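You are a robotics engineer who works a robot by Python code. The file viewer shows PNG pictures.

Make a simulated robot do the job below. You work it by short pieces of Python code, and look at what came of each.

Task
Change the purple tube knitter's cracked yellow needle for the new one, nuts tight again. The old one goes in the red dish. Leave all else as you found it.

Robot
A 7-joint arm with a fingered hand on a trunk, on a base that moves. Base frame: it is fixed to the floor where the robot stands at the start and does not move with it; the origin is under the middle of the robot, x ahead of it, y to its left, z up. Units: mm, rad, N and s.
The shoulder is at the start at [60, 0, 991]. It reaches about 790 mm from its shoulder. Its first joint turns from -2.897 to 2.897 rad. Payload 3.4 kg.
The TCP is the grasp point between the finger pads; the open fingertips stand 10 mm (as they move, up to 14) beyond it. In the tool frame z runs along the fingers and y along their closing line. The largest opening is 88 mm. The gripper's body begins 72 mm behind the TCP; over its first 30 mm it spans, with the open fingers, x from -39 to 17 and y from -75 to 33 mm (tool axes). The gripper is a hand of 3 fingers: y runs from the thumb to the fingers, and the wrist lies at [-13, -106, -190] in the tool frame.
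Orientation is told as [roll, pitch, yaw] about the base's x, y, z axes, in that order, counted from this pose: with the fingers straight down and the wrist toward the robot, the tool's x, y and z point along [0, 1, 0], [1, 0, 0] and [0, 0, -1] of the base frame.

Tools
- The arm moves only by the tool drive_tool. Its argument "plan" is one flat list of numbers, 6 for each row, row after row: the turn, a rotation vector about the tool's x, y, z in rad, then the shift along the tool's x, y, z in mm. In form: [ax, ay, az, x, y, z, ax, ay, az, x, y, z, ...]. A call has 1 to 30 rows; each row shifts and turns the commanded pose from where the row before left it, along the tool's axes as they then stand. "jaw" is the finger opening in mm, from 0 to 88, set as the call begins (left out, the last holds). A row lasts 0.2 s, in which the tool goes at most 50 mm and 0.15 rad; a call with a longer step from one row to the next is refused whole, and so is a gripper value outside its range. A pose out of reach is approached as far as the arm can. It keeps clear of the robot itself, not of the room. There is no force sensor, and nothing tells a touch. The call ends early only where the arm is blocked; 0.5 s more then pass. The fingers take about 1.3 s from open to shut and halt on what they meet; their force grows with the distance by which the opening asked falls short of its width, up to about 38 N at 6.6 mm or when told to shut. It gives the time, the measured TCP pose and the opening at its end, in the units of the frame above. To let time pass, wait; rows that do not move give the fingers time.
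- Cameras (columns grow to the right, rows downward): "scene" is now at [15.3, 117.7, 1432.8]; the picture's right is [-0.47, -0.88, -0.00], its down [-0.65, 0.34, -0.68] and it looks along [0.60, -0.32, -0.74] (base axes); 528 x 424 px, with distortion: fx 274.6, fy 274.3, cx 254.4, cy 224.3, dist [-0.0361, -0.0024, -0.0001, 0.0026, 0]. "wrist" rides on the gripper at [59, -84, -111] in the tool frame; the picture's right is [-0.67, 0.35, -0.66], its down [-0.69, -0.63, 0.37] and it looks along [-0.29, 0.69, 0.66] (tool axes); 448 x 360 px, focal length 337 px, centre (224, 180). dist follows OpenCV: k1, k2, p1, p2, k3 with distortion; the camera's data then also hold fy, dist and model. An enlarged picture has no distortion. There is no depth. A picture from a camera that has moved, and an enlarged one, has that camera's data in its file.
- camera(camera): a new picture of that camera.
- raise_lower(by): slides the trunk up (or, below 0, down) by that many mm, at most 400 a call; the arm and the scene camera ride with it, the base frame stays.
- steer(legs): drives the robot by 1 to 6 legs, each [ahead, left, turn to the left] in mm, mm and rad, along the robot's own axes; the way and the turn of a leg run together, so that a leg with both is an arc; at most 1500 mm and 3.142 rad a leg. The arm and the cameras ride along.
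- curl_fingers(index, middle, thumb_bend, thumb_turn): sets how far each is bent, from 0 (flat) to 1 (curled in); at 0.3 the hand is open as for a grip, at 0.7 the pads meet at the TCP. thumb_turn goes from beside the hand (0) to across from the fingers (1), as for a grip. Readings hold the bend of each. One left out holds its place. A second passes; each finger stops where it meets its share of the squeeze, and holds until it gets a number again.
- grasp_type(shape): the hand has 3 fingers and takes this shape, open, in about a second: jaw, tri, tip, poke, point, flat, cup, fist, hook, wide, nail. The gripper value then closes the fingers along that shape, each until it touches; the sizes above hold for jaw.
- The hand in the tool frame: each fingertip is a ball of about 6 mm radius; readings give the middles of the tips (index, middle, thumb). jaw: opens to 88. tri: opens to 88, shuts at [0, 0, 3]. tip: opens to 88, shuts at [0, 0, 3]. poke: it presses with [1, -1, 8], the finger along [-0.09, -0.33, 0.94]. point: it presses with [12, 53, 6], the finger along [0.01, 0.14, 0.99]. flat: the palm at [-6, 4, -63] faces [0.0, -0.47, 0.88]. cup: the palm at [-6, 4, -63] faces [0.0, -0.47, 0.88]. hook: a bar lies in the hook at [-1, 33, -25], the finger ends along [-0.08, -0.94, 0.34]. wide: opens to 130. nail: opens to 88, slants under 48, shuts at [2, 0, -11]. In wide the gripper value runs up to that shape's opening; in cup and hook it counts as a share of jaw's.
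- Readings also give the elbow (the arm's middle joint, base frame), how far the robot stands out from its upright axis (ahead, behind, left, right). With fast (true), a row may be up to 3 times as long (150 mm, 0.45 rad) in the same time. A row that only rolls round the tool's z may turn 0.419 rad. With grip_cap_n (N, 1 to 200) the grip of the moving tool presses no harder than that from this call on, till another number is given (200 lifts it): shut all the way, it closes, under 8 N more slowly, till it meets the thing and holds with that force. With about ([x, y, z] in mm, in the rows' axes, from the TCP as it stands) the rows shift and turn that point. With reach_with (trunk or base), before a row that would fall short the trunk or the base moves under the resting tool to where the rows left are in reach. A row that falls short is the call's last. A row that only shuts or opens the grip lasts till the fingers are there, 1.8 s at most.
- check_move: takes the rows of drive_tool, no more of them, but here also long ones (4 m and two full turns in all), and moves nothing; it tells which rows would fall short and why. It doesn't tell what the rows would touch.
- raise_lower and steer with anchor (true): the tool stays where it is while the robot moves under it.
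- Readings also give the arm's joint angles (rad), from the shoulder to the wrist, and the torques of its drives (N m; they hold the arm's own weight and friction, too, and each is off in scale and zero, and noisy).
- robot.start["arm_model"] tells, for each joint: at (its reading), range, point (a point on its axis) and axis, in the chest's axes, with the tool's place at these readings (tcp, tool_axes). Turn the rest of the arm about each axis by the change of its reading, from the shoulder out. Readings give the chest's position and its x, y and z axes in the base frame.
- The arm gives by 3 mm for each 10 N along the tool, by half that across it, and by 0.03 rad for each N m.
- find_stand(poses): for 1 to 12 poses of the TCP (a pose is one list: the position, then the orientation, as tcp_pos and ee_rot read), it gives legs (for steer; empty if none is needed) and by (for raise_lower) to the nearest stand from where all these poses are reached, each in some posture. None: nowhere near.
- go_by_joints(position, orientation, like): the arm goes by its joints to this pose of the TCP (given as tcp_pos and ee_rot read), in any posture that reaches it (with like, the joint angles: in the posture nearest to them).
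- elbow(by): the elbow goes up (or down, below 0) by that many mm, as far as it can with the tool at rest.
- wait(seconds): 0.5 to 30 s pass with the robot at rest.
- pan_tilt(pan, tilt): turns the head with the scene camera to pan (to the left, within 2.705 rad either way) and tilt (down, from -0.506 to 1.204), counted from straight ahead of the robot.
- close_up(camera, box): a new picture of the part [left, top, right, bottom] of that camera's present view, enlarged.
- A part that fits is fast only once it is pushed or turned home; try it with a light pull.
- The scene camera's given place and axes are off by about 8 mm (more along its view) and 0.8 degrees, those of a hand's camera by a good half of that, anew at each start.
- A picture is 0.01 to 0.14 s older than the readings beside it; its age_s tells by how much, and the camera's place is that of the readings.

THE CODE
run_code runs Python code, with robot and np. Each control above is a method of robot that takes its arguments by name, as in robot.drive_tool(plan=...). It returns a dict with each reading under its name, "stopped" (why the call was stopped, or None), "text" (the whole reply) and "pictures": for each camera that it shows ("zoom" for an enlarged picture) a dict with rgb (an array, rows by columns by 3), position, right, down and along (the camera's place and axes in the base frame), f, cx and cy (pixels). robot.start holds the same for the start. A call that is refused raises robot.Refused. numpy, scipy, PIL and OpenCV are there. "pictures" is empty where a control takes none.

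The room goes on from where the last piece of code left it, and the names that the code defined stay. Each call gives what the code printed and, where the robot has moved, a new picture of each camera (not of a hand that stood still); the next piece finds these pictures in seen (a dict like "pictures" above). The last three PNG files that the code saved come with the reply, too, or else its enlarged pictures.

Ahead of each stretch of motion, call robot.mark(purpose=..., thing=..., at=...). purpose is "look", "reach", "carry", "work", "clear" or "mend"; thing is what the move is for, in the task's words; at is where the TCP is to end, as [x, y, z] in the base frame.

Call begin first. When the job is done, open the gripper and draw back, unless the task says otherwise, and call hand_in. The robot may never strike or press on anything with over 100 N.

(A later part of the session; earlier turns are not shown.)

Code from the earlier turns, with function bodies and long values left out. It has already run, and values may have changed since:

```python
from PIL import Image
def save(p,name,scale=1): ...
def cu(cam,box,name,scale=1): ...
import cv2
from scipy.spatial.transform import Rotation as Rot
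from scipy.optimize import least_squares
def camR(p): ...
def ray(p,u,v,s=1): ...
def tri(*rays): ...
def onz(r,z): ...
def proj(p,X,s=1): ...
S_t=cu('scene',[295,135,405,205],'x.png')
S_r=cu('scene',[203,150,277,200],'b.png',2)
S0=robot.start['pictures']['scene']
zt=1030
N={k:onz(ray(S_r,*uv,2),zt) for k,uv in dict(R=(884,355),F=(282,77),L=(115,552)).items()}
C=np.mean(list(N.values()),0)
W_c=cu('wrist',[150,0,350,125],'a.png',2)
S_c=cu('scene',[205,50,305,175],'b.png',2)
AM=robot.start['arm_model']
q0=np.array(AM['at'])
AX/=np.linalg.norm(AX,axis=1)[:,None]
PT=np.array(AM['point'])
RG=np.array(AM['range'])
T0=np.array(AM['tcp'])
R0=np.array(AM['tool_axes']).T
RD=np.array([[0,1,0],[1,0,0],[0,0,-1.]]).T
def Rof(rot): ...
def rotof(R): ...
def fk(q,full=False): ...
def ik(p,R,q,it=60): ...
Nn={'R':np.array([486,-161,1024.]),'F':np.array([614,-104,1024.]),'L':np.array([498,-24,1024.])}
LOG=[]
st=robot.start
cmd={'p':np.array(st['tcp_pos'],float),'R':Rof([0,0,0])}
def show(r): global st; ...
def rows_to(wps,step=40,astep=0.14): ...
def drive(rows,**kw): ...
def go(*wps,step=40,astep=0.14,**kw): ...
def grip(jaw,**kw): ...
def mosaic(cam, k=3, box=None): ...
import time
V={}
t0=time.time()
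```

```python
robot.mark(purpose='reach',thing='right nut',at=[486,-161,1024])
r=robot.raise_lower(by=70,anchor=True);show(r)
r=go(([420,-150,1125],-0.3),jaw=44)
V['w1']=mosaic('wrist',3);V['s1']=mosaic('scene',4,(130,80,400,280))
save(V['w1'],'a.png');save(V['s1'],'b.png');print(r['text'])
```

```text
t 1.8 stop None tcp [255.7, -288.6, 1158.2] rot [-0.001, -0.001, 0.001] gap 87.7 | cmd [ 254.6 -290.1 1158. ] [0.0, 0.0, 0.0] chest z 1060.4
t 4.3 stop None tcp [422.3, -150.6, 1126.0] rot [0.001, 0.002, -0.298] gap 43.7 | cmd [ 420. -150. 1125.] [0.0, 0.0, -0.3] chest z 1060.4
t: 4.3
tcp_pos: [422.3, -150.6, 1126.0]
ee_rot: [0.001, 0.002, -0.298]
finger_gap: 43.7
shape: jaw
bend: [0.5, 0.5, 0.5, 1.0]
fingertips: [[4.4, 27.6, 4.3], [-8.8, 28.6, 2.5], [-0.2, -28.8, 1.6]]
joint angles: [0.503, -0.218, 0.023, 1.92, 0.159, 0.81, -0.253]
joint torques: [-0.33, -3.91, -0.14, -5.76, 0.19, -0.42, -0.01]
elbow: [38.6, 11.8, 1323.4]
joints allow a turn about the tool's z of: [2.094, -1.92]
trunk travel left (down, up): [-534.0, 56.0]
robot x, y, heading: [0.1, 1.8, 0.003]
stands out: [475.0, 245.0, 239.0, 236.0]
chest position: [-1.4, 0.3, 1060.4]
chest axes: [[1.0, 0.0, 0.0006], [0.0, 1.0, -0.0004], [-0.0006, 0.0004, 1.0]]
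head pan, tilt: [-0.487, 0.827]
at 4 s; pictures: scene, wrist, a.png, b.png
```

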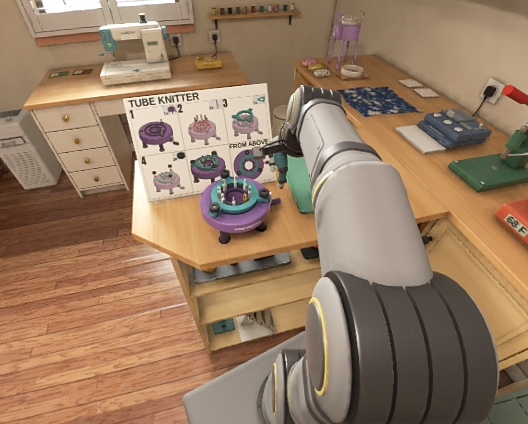

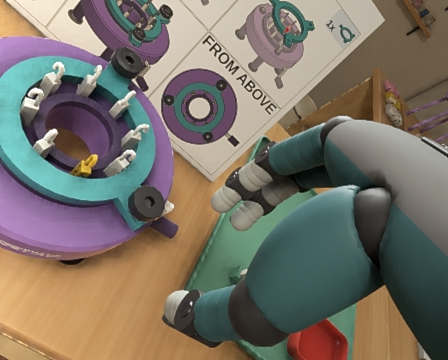

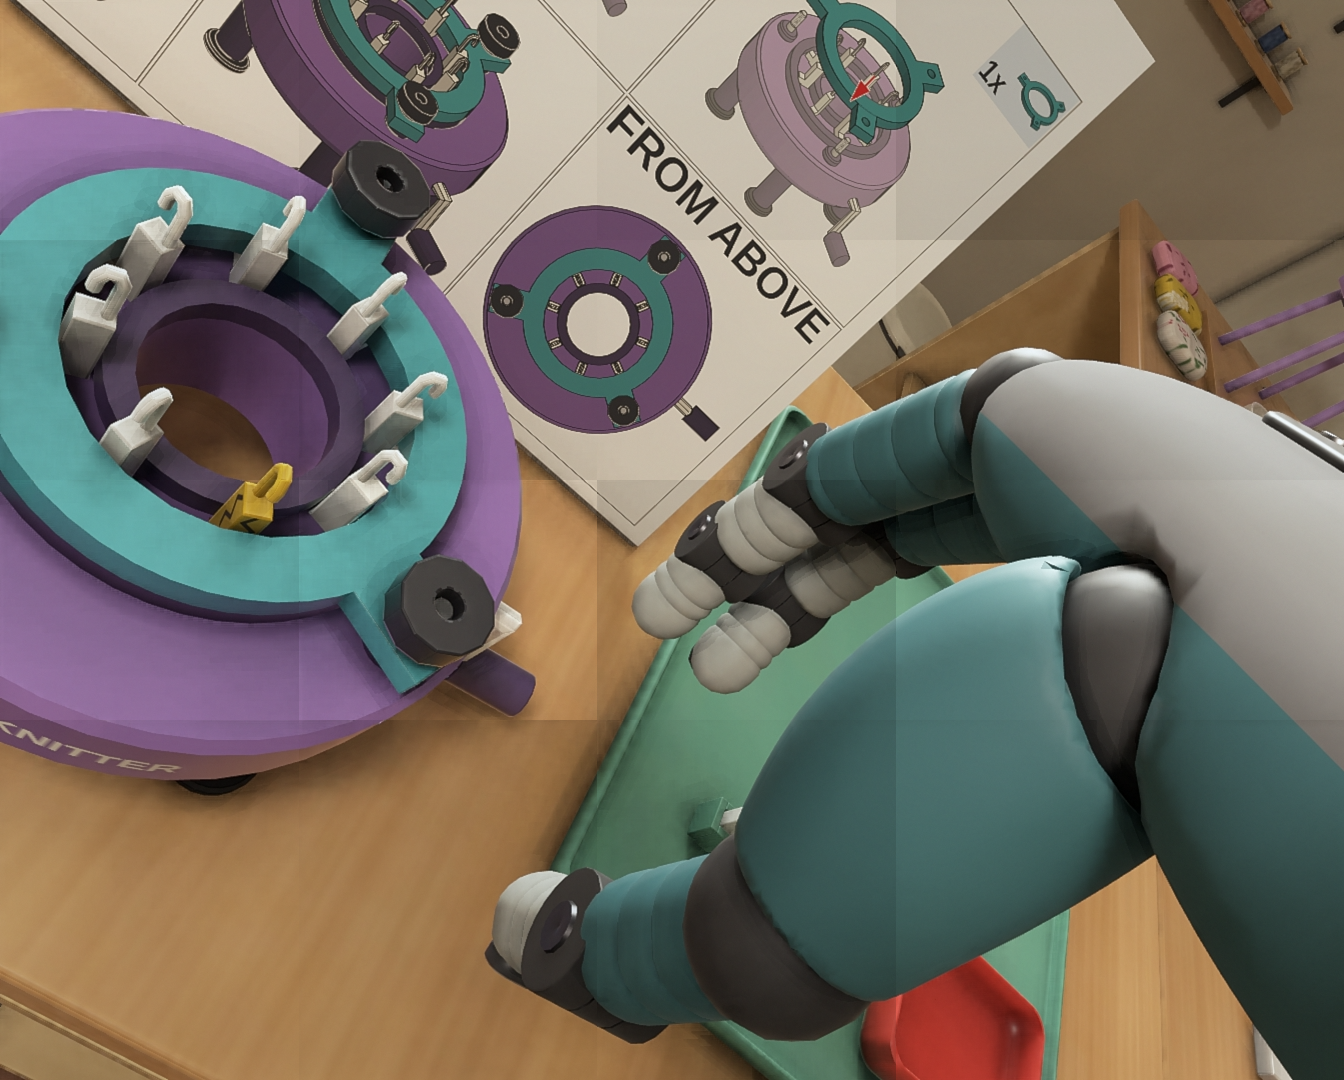

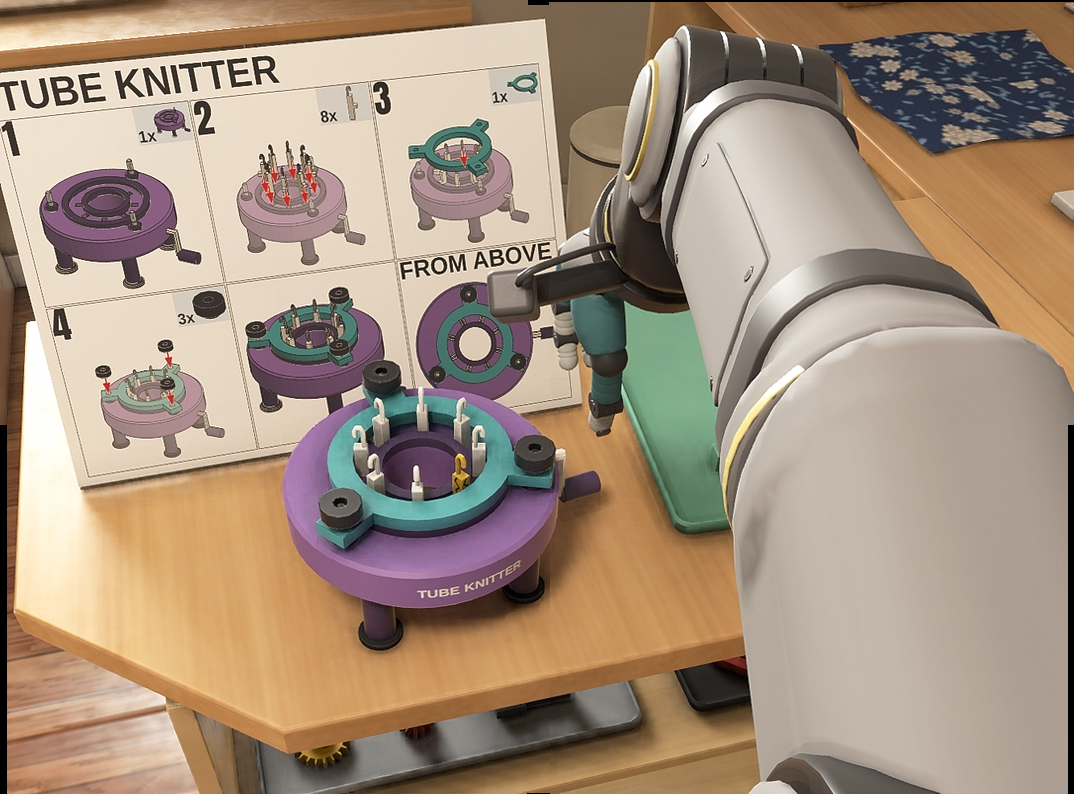

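```python
r=go(([465,-158,1085],-1.0))
V['w2']=mosaic('wrist',3);V['s2']=mosaic('scene',4,(130,80,400,280))
r=go(([484,-160,1060],-1.8))
V['w3']=mosaic('wrist',3);V['s3']=mosaic('scene',4,(130,80,400,280))
save(V['w2'],'a.png');save(V['w3'],'b.png');save(V['s3'],'c.png');print(r['text'])
```

```text
t 5.8 stop None tcp [464.7, -157.8, 1085.9] rot [0.0, -0.002, -1.0] gap 43.6 | cmd [ 465. -158. 1085.] [0.0, 0.0, -1.0] chest z 1060.4
t 7.6 stop None tcp [485.7, -160.6, 1060.3] rot [-0.003, 0.0, -1.804] gap 43.6 | cmd [ 484. -160. 1060.] [0.0, 0.0, -1.8] chest z 1061.4
t: 7.6
tcp_pos: [485.7, -160.6, 1060.3]
ee_rot: [-0.003, 0.0, -1.804]
finger_gap: 43.6
shape: jaw
bend: [0.5, 0.5, 0.5, 1.0]
fingertips: [[4.4, 27.6, 4.3], [-8.8, 28.6, 2.5], [-0.2, -28.8, 1.6]]
joint angles: [0.368, 0.408, 0.326, 1.41, -0.766, 1.504, 1.861]
joint torques: [-0.52, -9.28, 0.62, -5.23, -0.42, 0.15, 0.05]
elbow: [188.2, -40.0, 1283.8]
joints allow a turn about the tool's z of: [0.698, -3.491]
trunk travel left (down, up): [-534.0, 56.0]
robot x, y, heading: [0.1, 1.8, 0.003]
stands out: [586.0, 245.0, 239.0, 236.0]
chest position: [0.5, 0.8, 1061.4]
chest axes: [[1.0, 0.0, 0.0002], [0.0, 1.0, -0.0004], [-0.0002, 0.0004, 1.0]]
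head pan, tilt: [-0.487, 0.827]
at 8 s; pictures: scene, wrist, a.png, b.png, c.png
```

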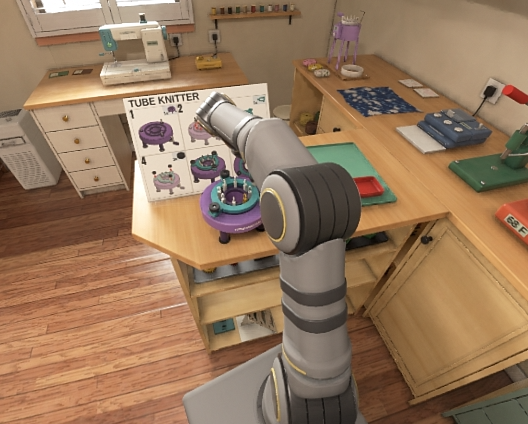

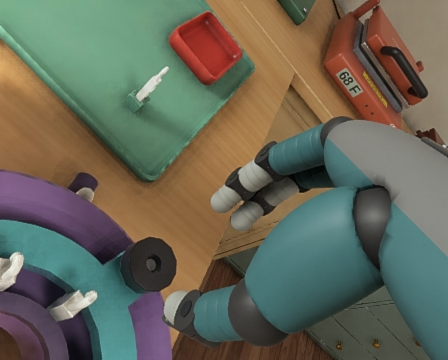

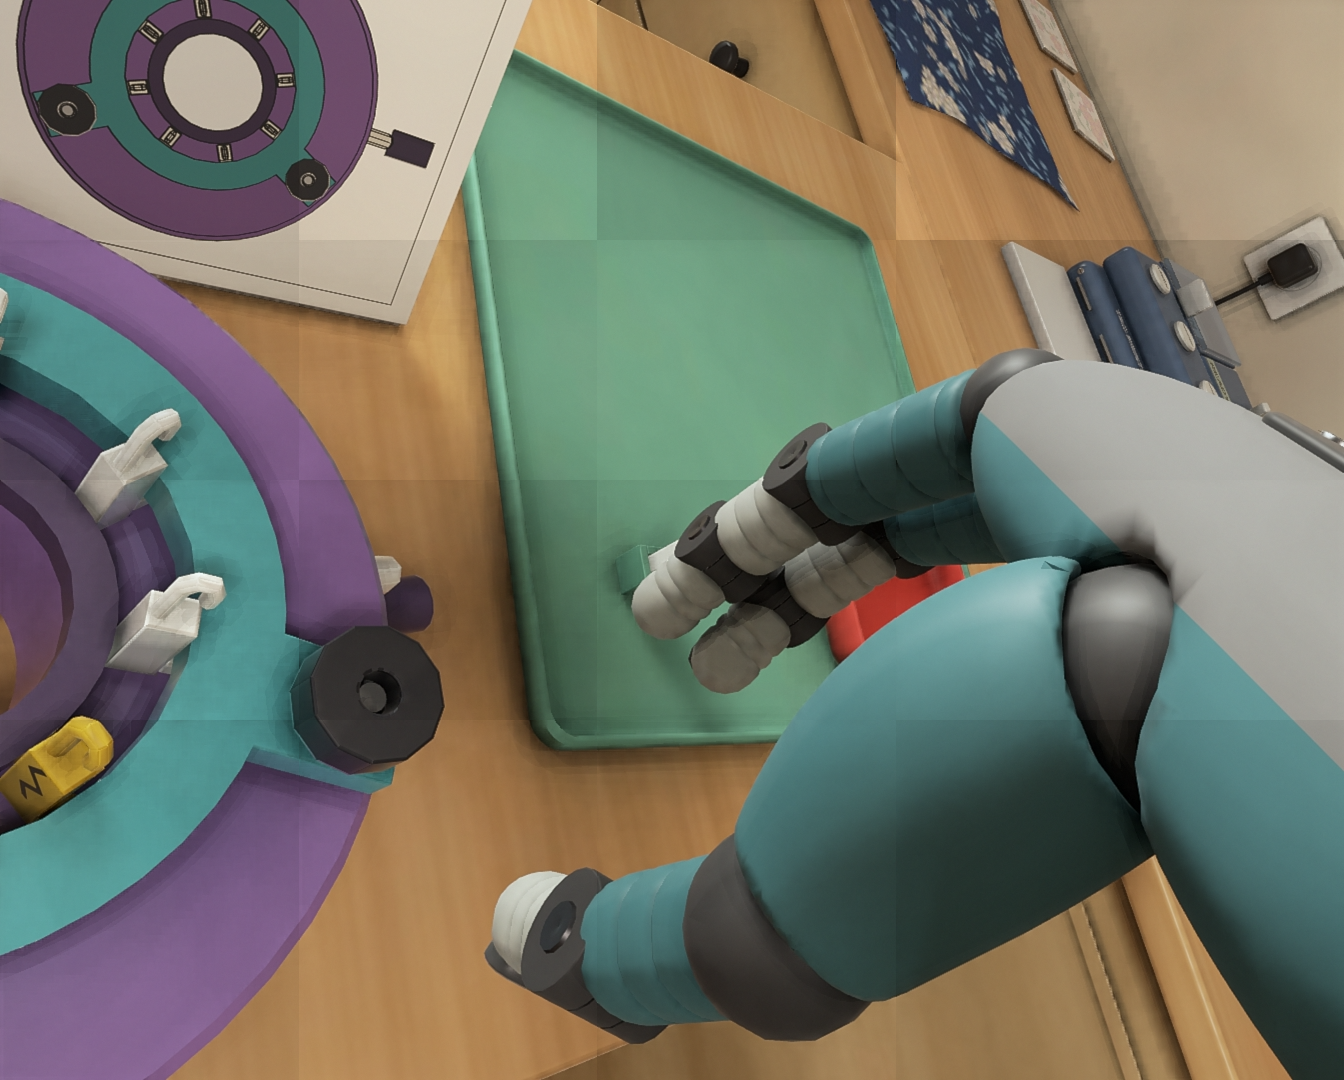

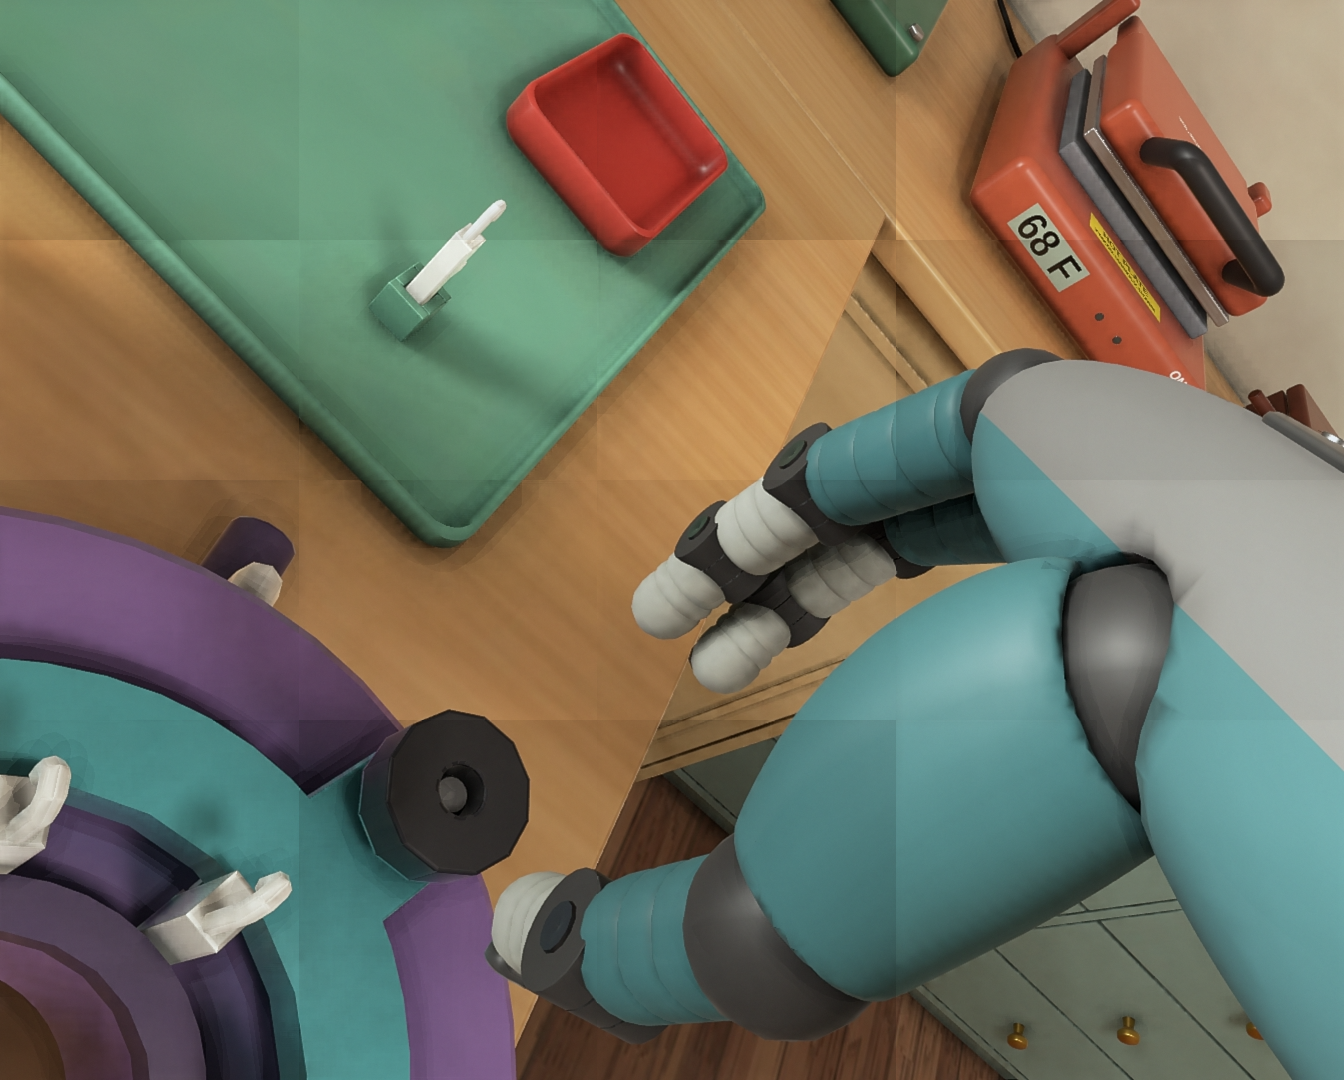

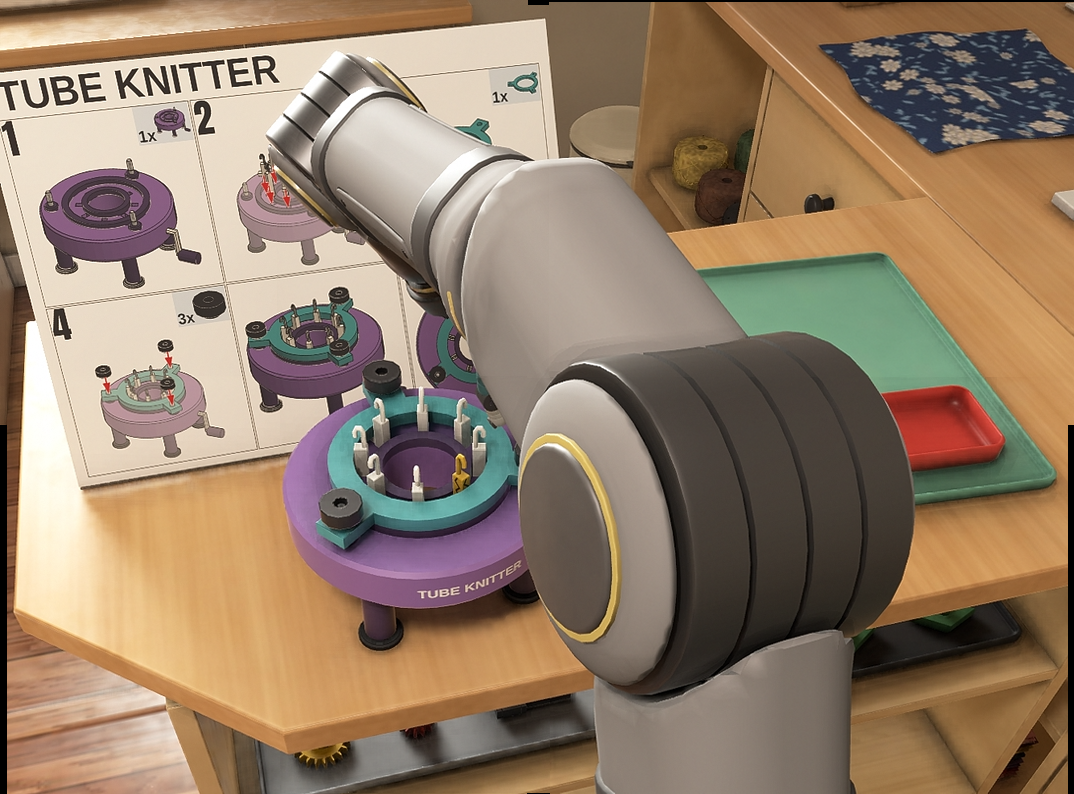

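```python
for k in V: print(k,V[k]['position'],np.array(V[k]['along'])*100,V[k]['f'],V[k]['cx'],V[k]['cy'])
def toolpose(P): return np.array(P['st']['tcp_pos']),Rof(P['st']['ee_rot'])
for k in ['w0','w1','w2','w3']:
    p,R=toolpose(V[k]);s=V[k]['st']
    x,Rk=fk(np.array(s['joint angles']))
    print(k,R.T@(V[k]['position']-p),(R.T@camR(V[k])*100).round(2).tolist(),'fk',x+[0,0,990 if k=='w0' else 1060.4],rotof(Rk)*1000)
a=cv2.cvtColor(V['s1']['rgb'],cv2.COLOR_RGB2GRAY)[100:450,20:250].astype(np.float32)
for k in ['s2','s3']:
    b=cv2.cvtColor(V[k]['rgb'],cv2.COLOR_RGB2GRAY)[100:450,20:250].astype(np.float32);print(cv2.phaseCorrelate(a,b))
OBS={
'nR':dict(w0=(396,107),w1=(449,604),w2=(380,691),w3=(461,789),s0=(620,482),s1=(537,449)),
'nF':dict(w1=(391,181),s0=(452,407),s1=(381,371)),
'nL':dict(s0=(406,535),s1=(340,503)),
'c1':dict(w0=(606,314),w1=(633,525),w2=(391,304),s0=(652,449)),
'c2':dict(w0=(604,334),w1=(637,546),w2=(404,324),s0=(661,457)),
'c3':dict(w1=(1082,101),s0=(617,92),s1=(540,62)),
'c4':dict(w1=(1155,61),s0=(623,44),s1=(545,19)),
'p1':dict(w0=(663,87),w1=(663,257),s0=(544,338),s1=(470,293)),
'p2':dict(w0=(538,103),w1=(507,301),w2=(67,110),s0=(511,423),s1=(438,373)),
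'p3':dict(w0=(612,210),w1=(623,410),w2=(308,180),s0=(595,410),s1=(519,361)),
'j1':dict(w0=(324,92),w1=(341,595),w2=(252,748),w3=(385,921),s0=(579,511)),
'j2':dict(w1=(421,553),w2=(286,634),w3=(309,795)),
'h1':dict(w0=(583,535),w3=(403,340),s0=(802,522),w1=(689,835)),
}
def sheet(items,name,half=16,up=5,cols=8):
    T=[]
    for lab,P,(u,v) in items:
        M=np.array([[up,0,(half-u)*up],[0,up,(half-v)*up]],float)
        t=cv2.warpAffine(P['rgb'],M,(2*half*up,2*half*up),flags=cv2.INTER_CUBIC)
        t=(255*(t/255.)**0.7).astype(np.uint8);c=half*up
        for a,b in [((c-14,c),(c-5,c)),((c+5,c),(c+14,c)),((c,c-14),(c,c-5)),((c,c+5),(c,c+14))]: cv2.line(t,a,b,(255,0,0),1)
        cv2.putText(t,lab,(2,12),0,0.45,(255,255,0),1);T.append(t)
    while len(T)%cols: T.append(np.zeros_like(T[0]))
    Image.fromarray(np.vstack([np.hstack(T[i:i+cols]) for i in range(0,len(T),cols)])).save(name)
sheet([(n+' '+k,V[k],uv) for n in OBS for k,uv in OBS[n].items()],'a.png')
```

```text
w0 [ 170.4 -229.4 1270.7] [ 69.41 -28.45 -66.12] 1012.3 672.0 540.0
s0 [  15.3  117.7 1432.8] [ 59.9  -31.7  -73.53] 1048.4 573.0 689.2100930634176
w1 [ 358.   -69.4 1238.7] [ 58.05 -47.39 -66.22] 1012.3 672.0 540.0
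s1 [  15.6  118.1 1502.9] [ 59.89 -31.71 -73.54] 1068.9 497.2 574.3
w2 [ 469.3  -53.4 1198. ] [ 13.38 -73.96 -65.96] 1012.3 672.0 540.0
s2 [  15.7  118.1 1502.9] [ 59.88 -31.72 -73.54] 1068.9 497.2 574.3
w3 [ 562.   -90.5 1171.6] [-43.79 -61.16 -65.9 ] 1012.3 672.0 540.0
s3 [  16.1  118.1 1502.9] [ 59.86 -31.72 -73.56] 1068.9 497.2 574.3
w0 [  60.67  -84.14 -112.76] [[-66.98, -68.58, -28.45], [34.98, -62.95, 69.38], [-65.49, 36.52, 66.16]] fk [ 256.47 -289.58 1157.87] [0.06 1.37 0.33]
w1 [  58.85  -85.53 -112.47] [[-67.07, -68.55, -28.32], [34.87, -62.84, 69.53], [-65.46, 36.76, 66.05]] fk [ 422.85 -151.43 1125.21] [   1.82    3.   -297.59]
w2 [  60.28  -85.14 -112.27] [[-66.91, -68.55, -28.7], [34.87, -63.06, 69.34], [-65.63, 36.38, 66.1]] fk [ 466.51 -157.62 1085.3 ] [   -0.21    -0.56 -1000.51]
w3 [  57.7   -85.84 -111.47] [[-67.11, -68.53, -28.28], [34.78, -62.8, 69.62], [-65.47, 36.89, 65.98]] fk [ 487.1  -160.45 1060.29] [    0.18    -1.63 -1802.17]
((0.024595199797289524, -0.030661811534429262), 0.9975411374701394)
((0.013342557877763284, -0.07469253083297644), 0.9956523557945534)
at 8 s; pictures: a.png
```

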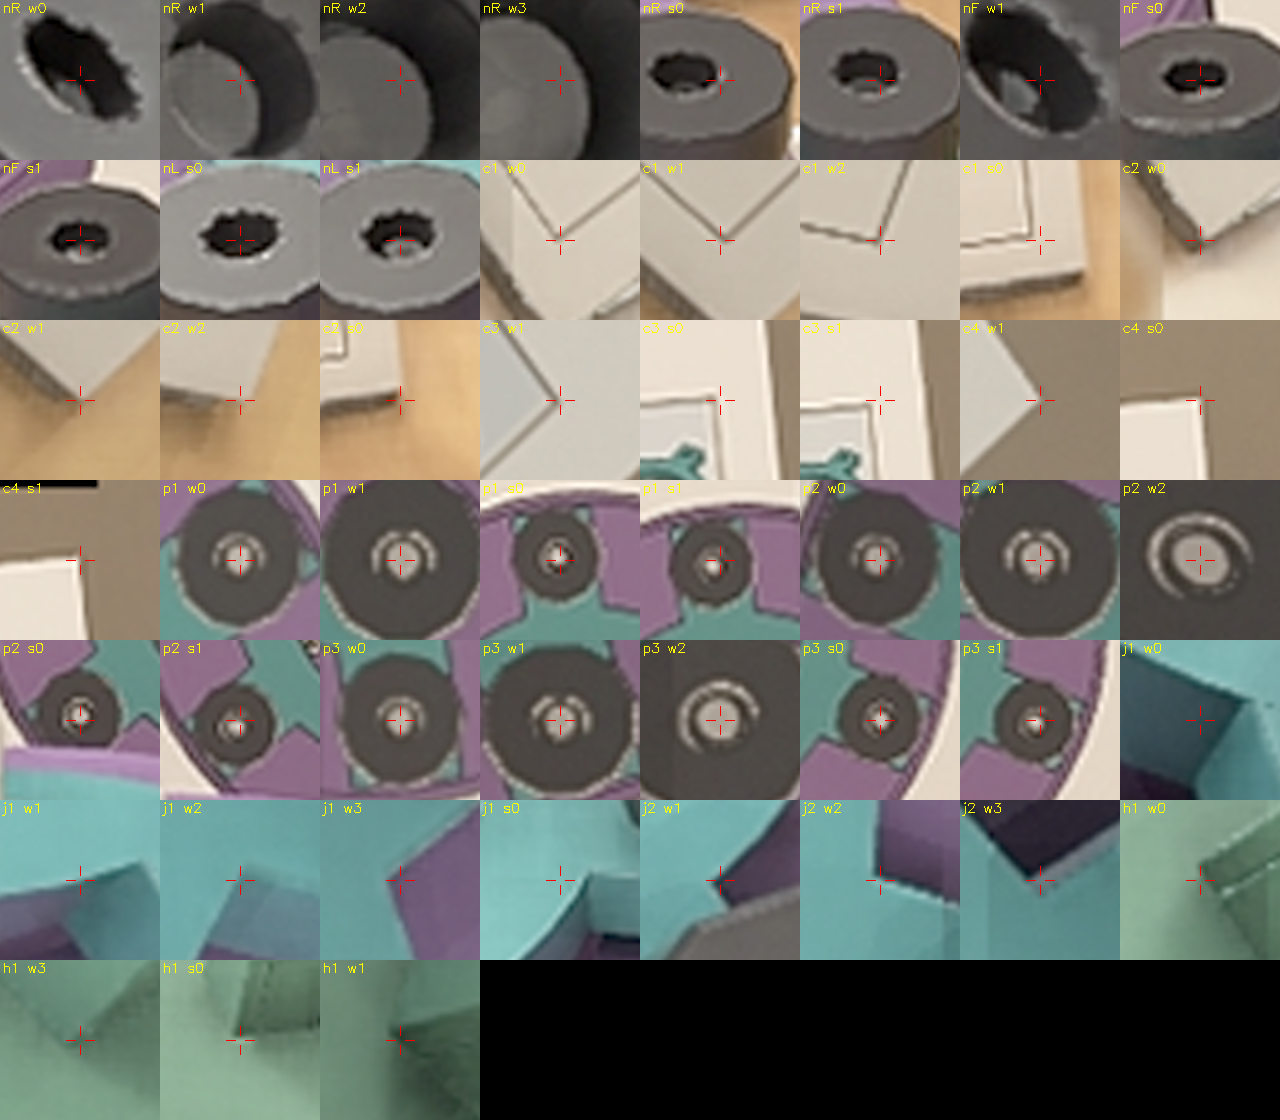

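```python
OBS={
'nR':dict(w0=(396,104.6),w1=(448.5,603),w2=(380,691),w3=(461,789),s0=(613,480.6),s1=(534.2,447.4)),
'nF':dict(w1=(390.2,179),s0=(451.2,406.4),s1=(380.8,371)),
'nL':dict(s0=(406.2,534),s1=(340,502)),
'c1':dict(w0=(606,313.8),w1=(633.6,524.8),w2=(390.4,304.6),s0=(650.4,448)),
'c3':dict(w1=(1081.6,101),s0=(616,91.8),s1=(538.2,62.8)),
'c4':dict(w1=(1155,61.2),s0=(623.2,43.6),s1=(544.6,18.6)),
'p1':dict(w0=(663,86.8),w1=(663.2,257.2),s0=(543.4,337.4),s1=(468.2,293.8)),
'p2':dict(w0=(537.4,103),w1=(506.6,300.8),w2=(67,110),s0=(511,422.2),s1=(436.6,374)),
'p3':dict(w0=(612,210),w1=(623.2,410.2),w2=(307.6,180),s0=(595,409.8),s1=(518.2,361)),
'j1':dict(w0=(333,88.6),w1=(353.4,591.6),w2=(252.4,745),w3=(382.6,920.4),s0=(584.6,509.6)),
'j2':dict(w1=(419,553.2),w2=(285,633.6),w3=(308.6,797.4)),
'h1':dict(w0=(583.6,534.2),w3=(403,341.5),s0=(801,520.8),w1=(687.5,833.5)),
'h2':dict(w0=(685,492),w3=(503,203),s0=(824,444)),
}
for k in ['w1','w2','w3']:
    u,v=OBS['nR'][k]
sheet([('nR '+k,V[k],OBS['nR'][k]) for k in ['w0','w1','w2','w3']]+[('h2 '+k,V[k],uv) for k,uv in OBS['h2'].items()],'a.png',half=80,up=2,cols=4)
def corr(P,c,d=None):
    Q=dict(P);R=camR(P);p=np.array(P['position'],float)+R@c[:3];R=R@Rot.from_rotvec(c[3:]/1000).as_matrix()
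    if d is not None: p=p+d[:3];R=Rot.from_rotvec(d[3:]/1000).as_matrix()@R
    Q.update(position=p,right=R[:,0],down=R[:,1],along=R[:,2]);return Q
def BA(OBS,views,sw=(0.7,1.5),ss=(0.3,0.3),extra=None):
    names=list(OBS);X0=np.array([tri(*[ray(V[k],*uv) for k,uv in OBS[n].items()])[0] for n in names])
    x0=np.r_[np.zeros(12),np.zeros(6*len(views)),X0.ravel()]
    def un(x):
        cw,cs=x[:6],x[6:12];D=x[12:12+6*len(views)].reshape(-1,6);X=x[12+6*len(views):].reshape(-1,3)
        return cw,cs,D,X,{k:corr(V[k],cw if k[0]=='w' else cs,D[i]) for i,k in enumerate(views)}
    def f(x):
        cw,cs,D,X,Q=un(x);r=[cw/np.array([3,3,3,5,5,5]),cs/np.array([5,5,8,9,9,9])]
        for i,k in enumerate(views): s=sw if k[0]=='w' else ss; r.append(D[i]/np.repeat(s,3))
        for i,n in enumerate(names):
            for k,uv in OBS[n].items(): r.append((proj(Q[k],X[i])[0]-uv)/0.7)
        if extra: r.append(extra(cw,cs,dict(zip(names,X)),Q))
        return np.concatenate(r)
    s=least_squares(f,x0,loss='soft_l1',f_scale=2)
    cw,cs,D,X,Q=un(s.x);print('cost',s.cost,'cw',cw,'cs',cs);print(dict(zip(views,D.round(2).tolist())))
    for i,n in enumerate(names): print(n,X[i],{k:(proj(Q[k],X[i])[0]-uv).round(1).tolist() for k,uv in OBS[n].items()})
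    return cw,cs,dict(zip(names,X)),Q
cw,cs,X,Q=BA(OBS,['w0','w1','w2','w3','s0','s1'],extra=lambda cw,cs,X,Q:np.array([X['nR'][2]-X['nF'][2],X['nR'][2]-X['nL'][2],X['j1'][2]-X['j2'][2]])/0.2)
for k in ['w0','w1','w2','w3']:
    p,R=toolpose(V[k]);T=np.array(V[k]['st']['fingertips'])@R.T+p
    print(k,proj(Q[k],T).round(0).tolist())
```

```text
cost 13.564612752352703 cw [-0.36 -2.12  0.5  -1.63  1.64  2.31] cs [ -1.36  -3.08  10.61 -15.77  -1.55 -14.51]
{'w0': [0.08, -0.19, -0.04, -0.32, -0.83, -0.33], 'w1': [-0.06, 0.37, 0.25, -0.0, 0.56, 0.12], 'w2': [-0.01, 0.03, 0.11, -0.12, -0.21, -0.34], 'w3': [-0.1, -0.18, -0.31, 0.33, -0.46, 0.26], 's0': [-0.01, 0.04, -0.06, 0.03, 0.05, 0.03], 's1': [0.03, -0.05, 0.06, -0.03, -0.03, -0.02]}
nR [ 492.01 -158.13 1019.88] {'w0': [-0.7, 0.5], 'w1': [0.4, -0.2], 'w2': [-0.4, -0.1], 'w3': [0.3, -0.1], 's0': [-0.4, 0.2], 's1': [-0.0, -0.1]}
nF [ 614.5   -99.19 1019.86] {'w1': [-0.2, 0.0], 's0': [0.0, -0.1], 's1': [0.2, -0.5]}
nL [ 501.66  -22.69 1019.88] {'s0': [0.1, 0.0], 's1': [-0.1, -0.0]}
c1 [ 642.13 -280.32  911.14] {'w0': [-0.3, 0.1], 'w1': [0.4, 0.1], 'w2': [-0.1, 0.0], 's0': [-0.2, -0.2]}
c3 [ 771.27 -308.61 1139.27] {'w1': [0.1, 0.3], 's0': [-0.1, -0.1], 's1': [-0.4, 0.0]}
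c4 [ 784.27 -320.77 1165.95] {'w1': [0.0, -0.1], 's0': [-0.0, 0.4], 's1': [0.2, -0.3]}
p1 [ 706.38 -214.17  995.16] {'w0': [0.2, -0.1], 'w1': [-0.0, -0.1], 's0': [-0.1, 0.1], 's1': [0.2, 0.3]}
p2 [ 684.66 -173.75  942.45] {'w0': [0.1, -0.1], 'w1': [-0.4, 0.0], 'w2': [0.1, -0.2], 's0': [-0.2, -0.0], 's1': [0.5, 0.1]}
p3 [ 669.41 -241.92  942.95] {'w0': [0.4, 0.0], 'w1': [-0.2, -0.1], 'w2': [0.2, 0.1], 's0': [-0.1, -0.1], 's1': [-0.4, 0.3]}
j1 [ 491.04 -138.07 1004.73] {'w0': [0.3, -0.0], 'w1': [-0.1, -0.4], 'w2': [0.4, 0.8], 'w3': [-0.5, -0.0], 's0': [0.2, -0.0]}
j2 [ 510.83 -151.53 1004.69] {'w1': [-0.1, 0.3], 'w2': [-0.2, -0.7], 'w3': [0.3, 0.1]}
h1 [ 513.12 -342.48  904.99] {'w0': [-0.9, -0.3], 'w3': [-0.1, -0.5], 's0': [0.3, 0.1], 'w1': [0.1, 0.3]}
h2 [ 518.11 -353.27  969.96] {'w0': [0.9, -0.2], 'w3': [-0.2, 0.5], 's0': [0.3, -0.0]}
w0 [[723.0, 530.0], [766.0, 583.0], [479.0, 1093.0]]
w1 [[671.0, 606.0], [731.0, 650.0], [557.0, 916.0]]
w2 [[673.0, 608.0], [734.0, 652.0], [561.0, 920.0]]
w3 [[671.0, 599.0], [731.0, 643.0], [556.0, 910.0]]
at 8 s; pictures: a.png
```

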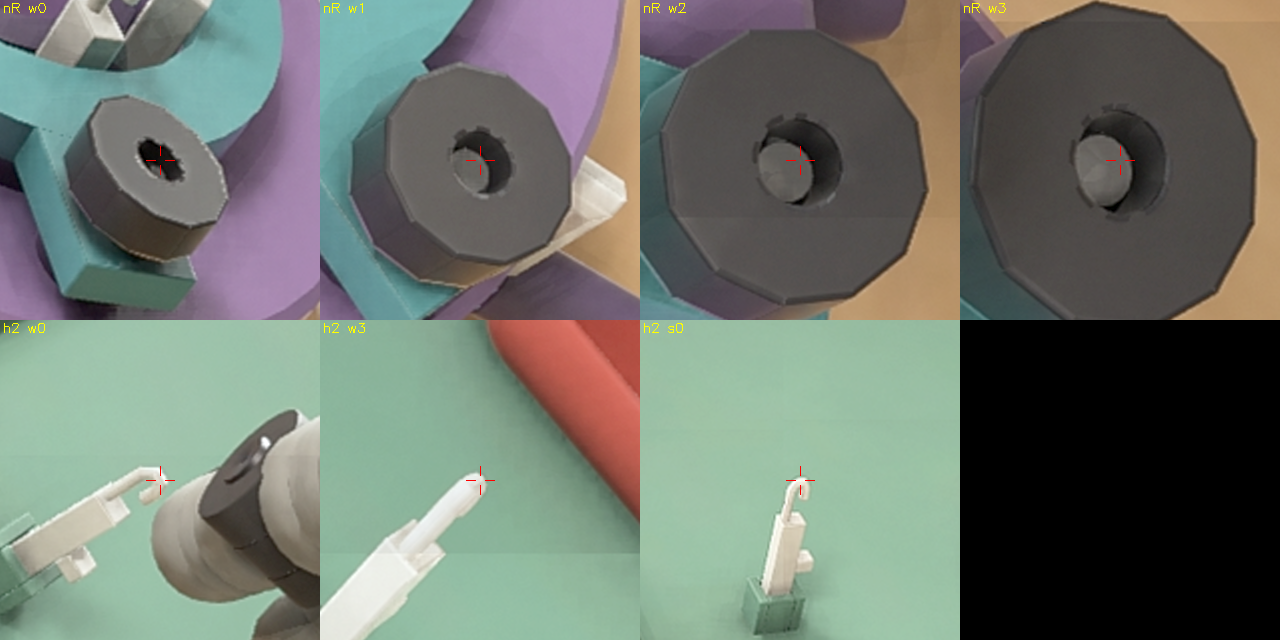

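```python
Rc=Rot.from_matrix([toolpose(V[k])[1].T@camR(V[k]) for k in ['w0','w1','w2','w3']]).mean().as_matrix()
oc=np.array([59.2,-84.4,-111.4])
def tcpcam(P):
    R=camR(P)@Rc.T;return np.array(P['position'])-R@oc,R
def toolcam(P):
    T=dict(P);T.update(position=oc,right=Rc[:,0],down=Rc[:,1],along=Rc[:,2]);return corr(T,cw)
def onplane(r,ax,val):
    o,d=r;return o+d*(val-o[ax])/d[ax]
T=toolcam(V['w1'])
print('thumb IP',[onplane(ray(T,557,927),0,x) for x in (7,9)])
print('thumb tip',onplane(ray(T,545,922),0,0))
print('index DIP',onplane(ray(T,703,523),0,12),'PIP',onplane(ray(T,793,455),0,14),'tip',onplane(ray(T,666,605),0,4.5),'mid tip',onplane(ray(T,724,659),0,-9))
print(proj(T,np.array(st['fingertips'])))
T0_=toolcam(V['w0']);print('open: thumb IP',onplane(ray(T0_,517,1000),0,8),'DIP',onplane(ray(T0_,733,480),0,12))
for k in ['w0','w1','w2','w3']: p,R=tcpcam(V[k]);print(k,p,rotof(R)*1000)
Qw=lambda P:corr(P,cw if P.get('cam','wrist')=='wrist' else cs)
print('hook',tri(ray(Q['w1'],396,453),ray(Q['w2'],208,577),ray(Q['w3'],283,876)))
z=cu('wrist',[140,265,250,355],'a.png',2)
Image.fromarray(V['s2']['rgb'][200:560,380:800]).resize((1260,1080),Image.LANCZOS).save('b.png')
print(r['pictures'].keys())
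```

```text
thumb IP [array([  7.  , -35.7 , -11.89]), array([  9.  , -37.46, -15.6 ])]
thumb tip [  0.   -28.38   4.66]
index DIP [12.   35.12 -7.06] PIP [ 14.    36.3  -28.34] tip [ 4.5  29.43  6.88] mid tip [-9.   27.98  4.76]
[[672.6  607.79]
 [733.5  651.83]
 [558.36 923.01]]
open: thumb IP [  8.   -45.03 -12.66] DIP [12.   45.19 -9.68]
w0 [ 254.72 -288.66 1159.27] [-1.44  1.39  1.2 ]
w1 [ 421.29 -150.46 1127.07] [   2.13    1.26 -297.37]
w2 [ 464.74 -156.61 1086.8 ] [   -2.46    -0.63 -1001.46]
w3 [ 484.76 -159.17 1060.44] [   -1.24    -2.02 -1803.38]
hook (array([ 518.15, -129.55, 1030.23]), array([1.43, 0.48, 1.89]))
dict_keys([])
at 8 s; pictures: a.png, b.png
```

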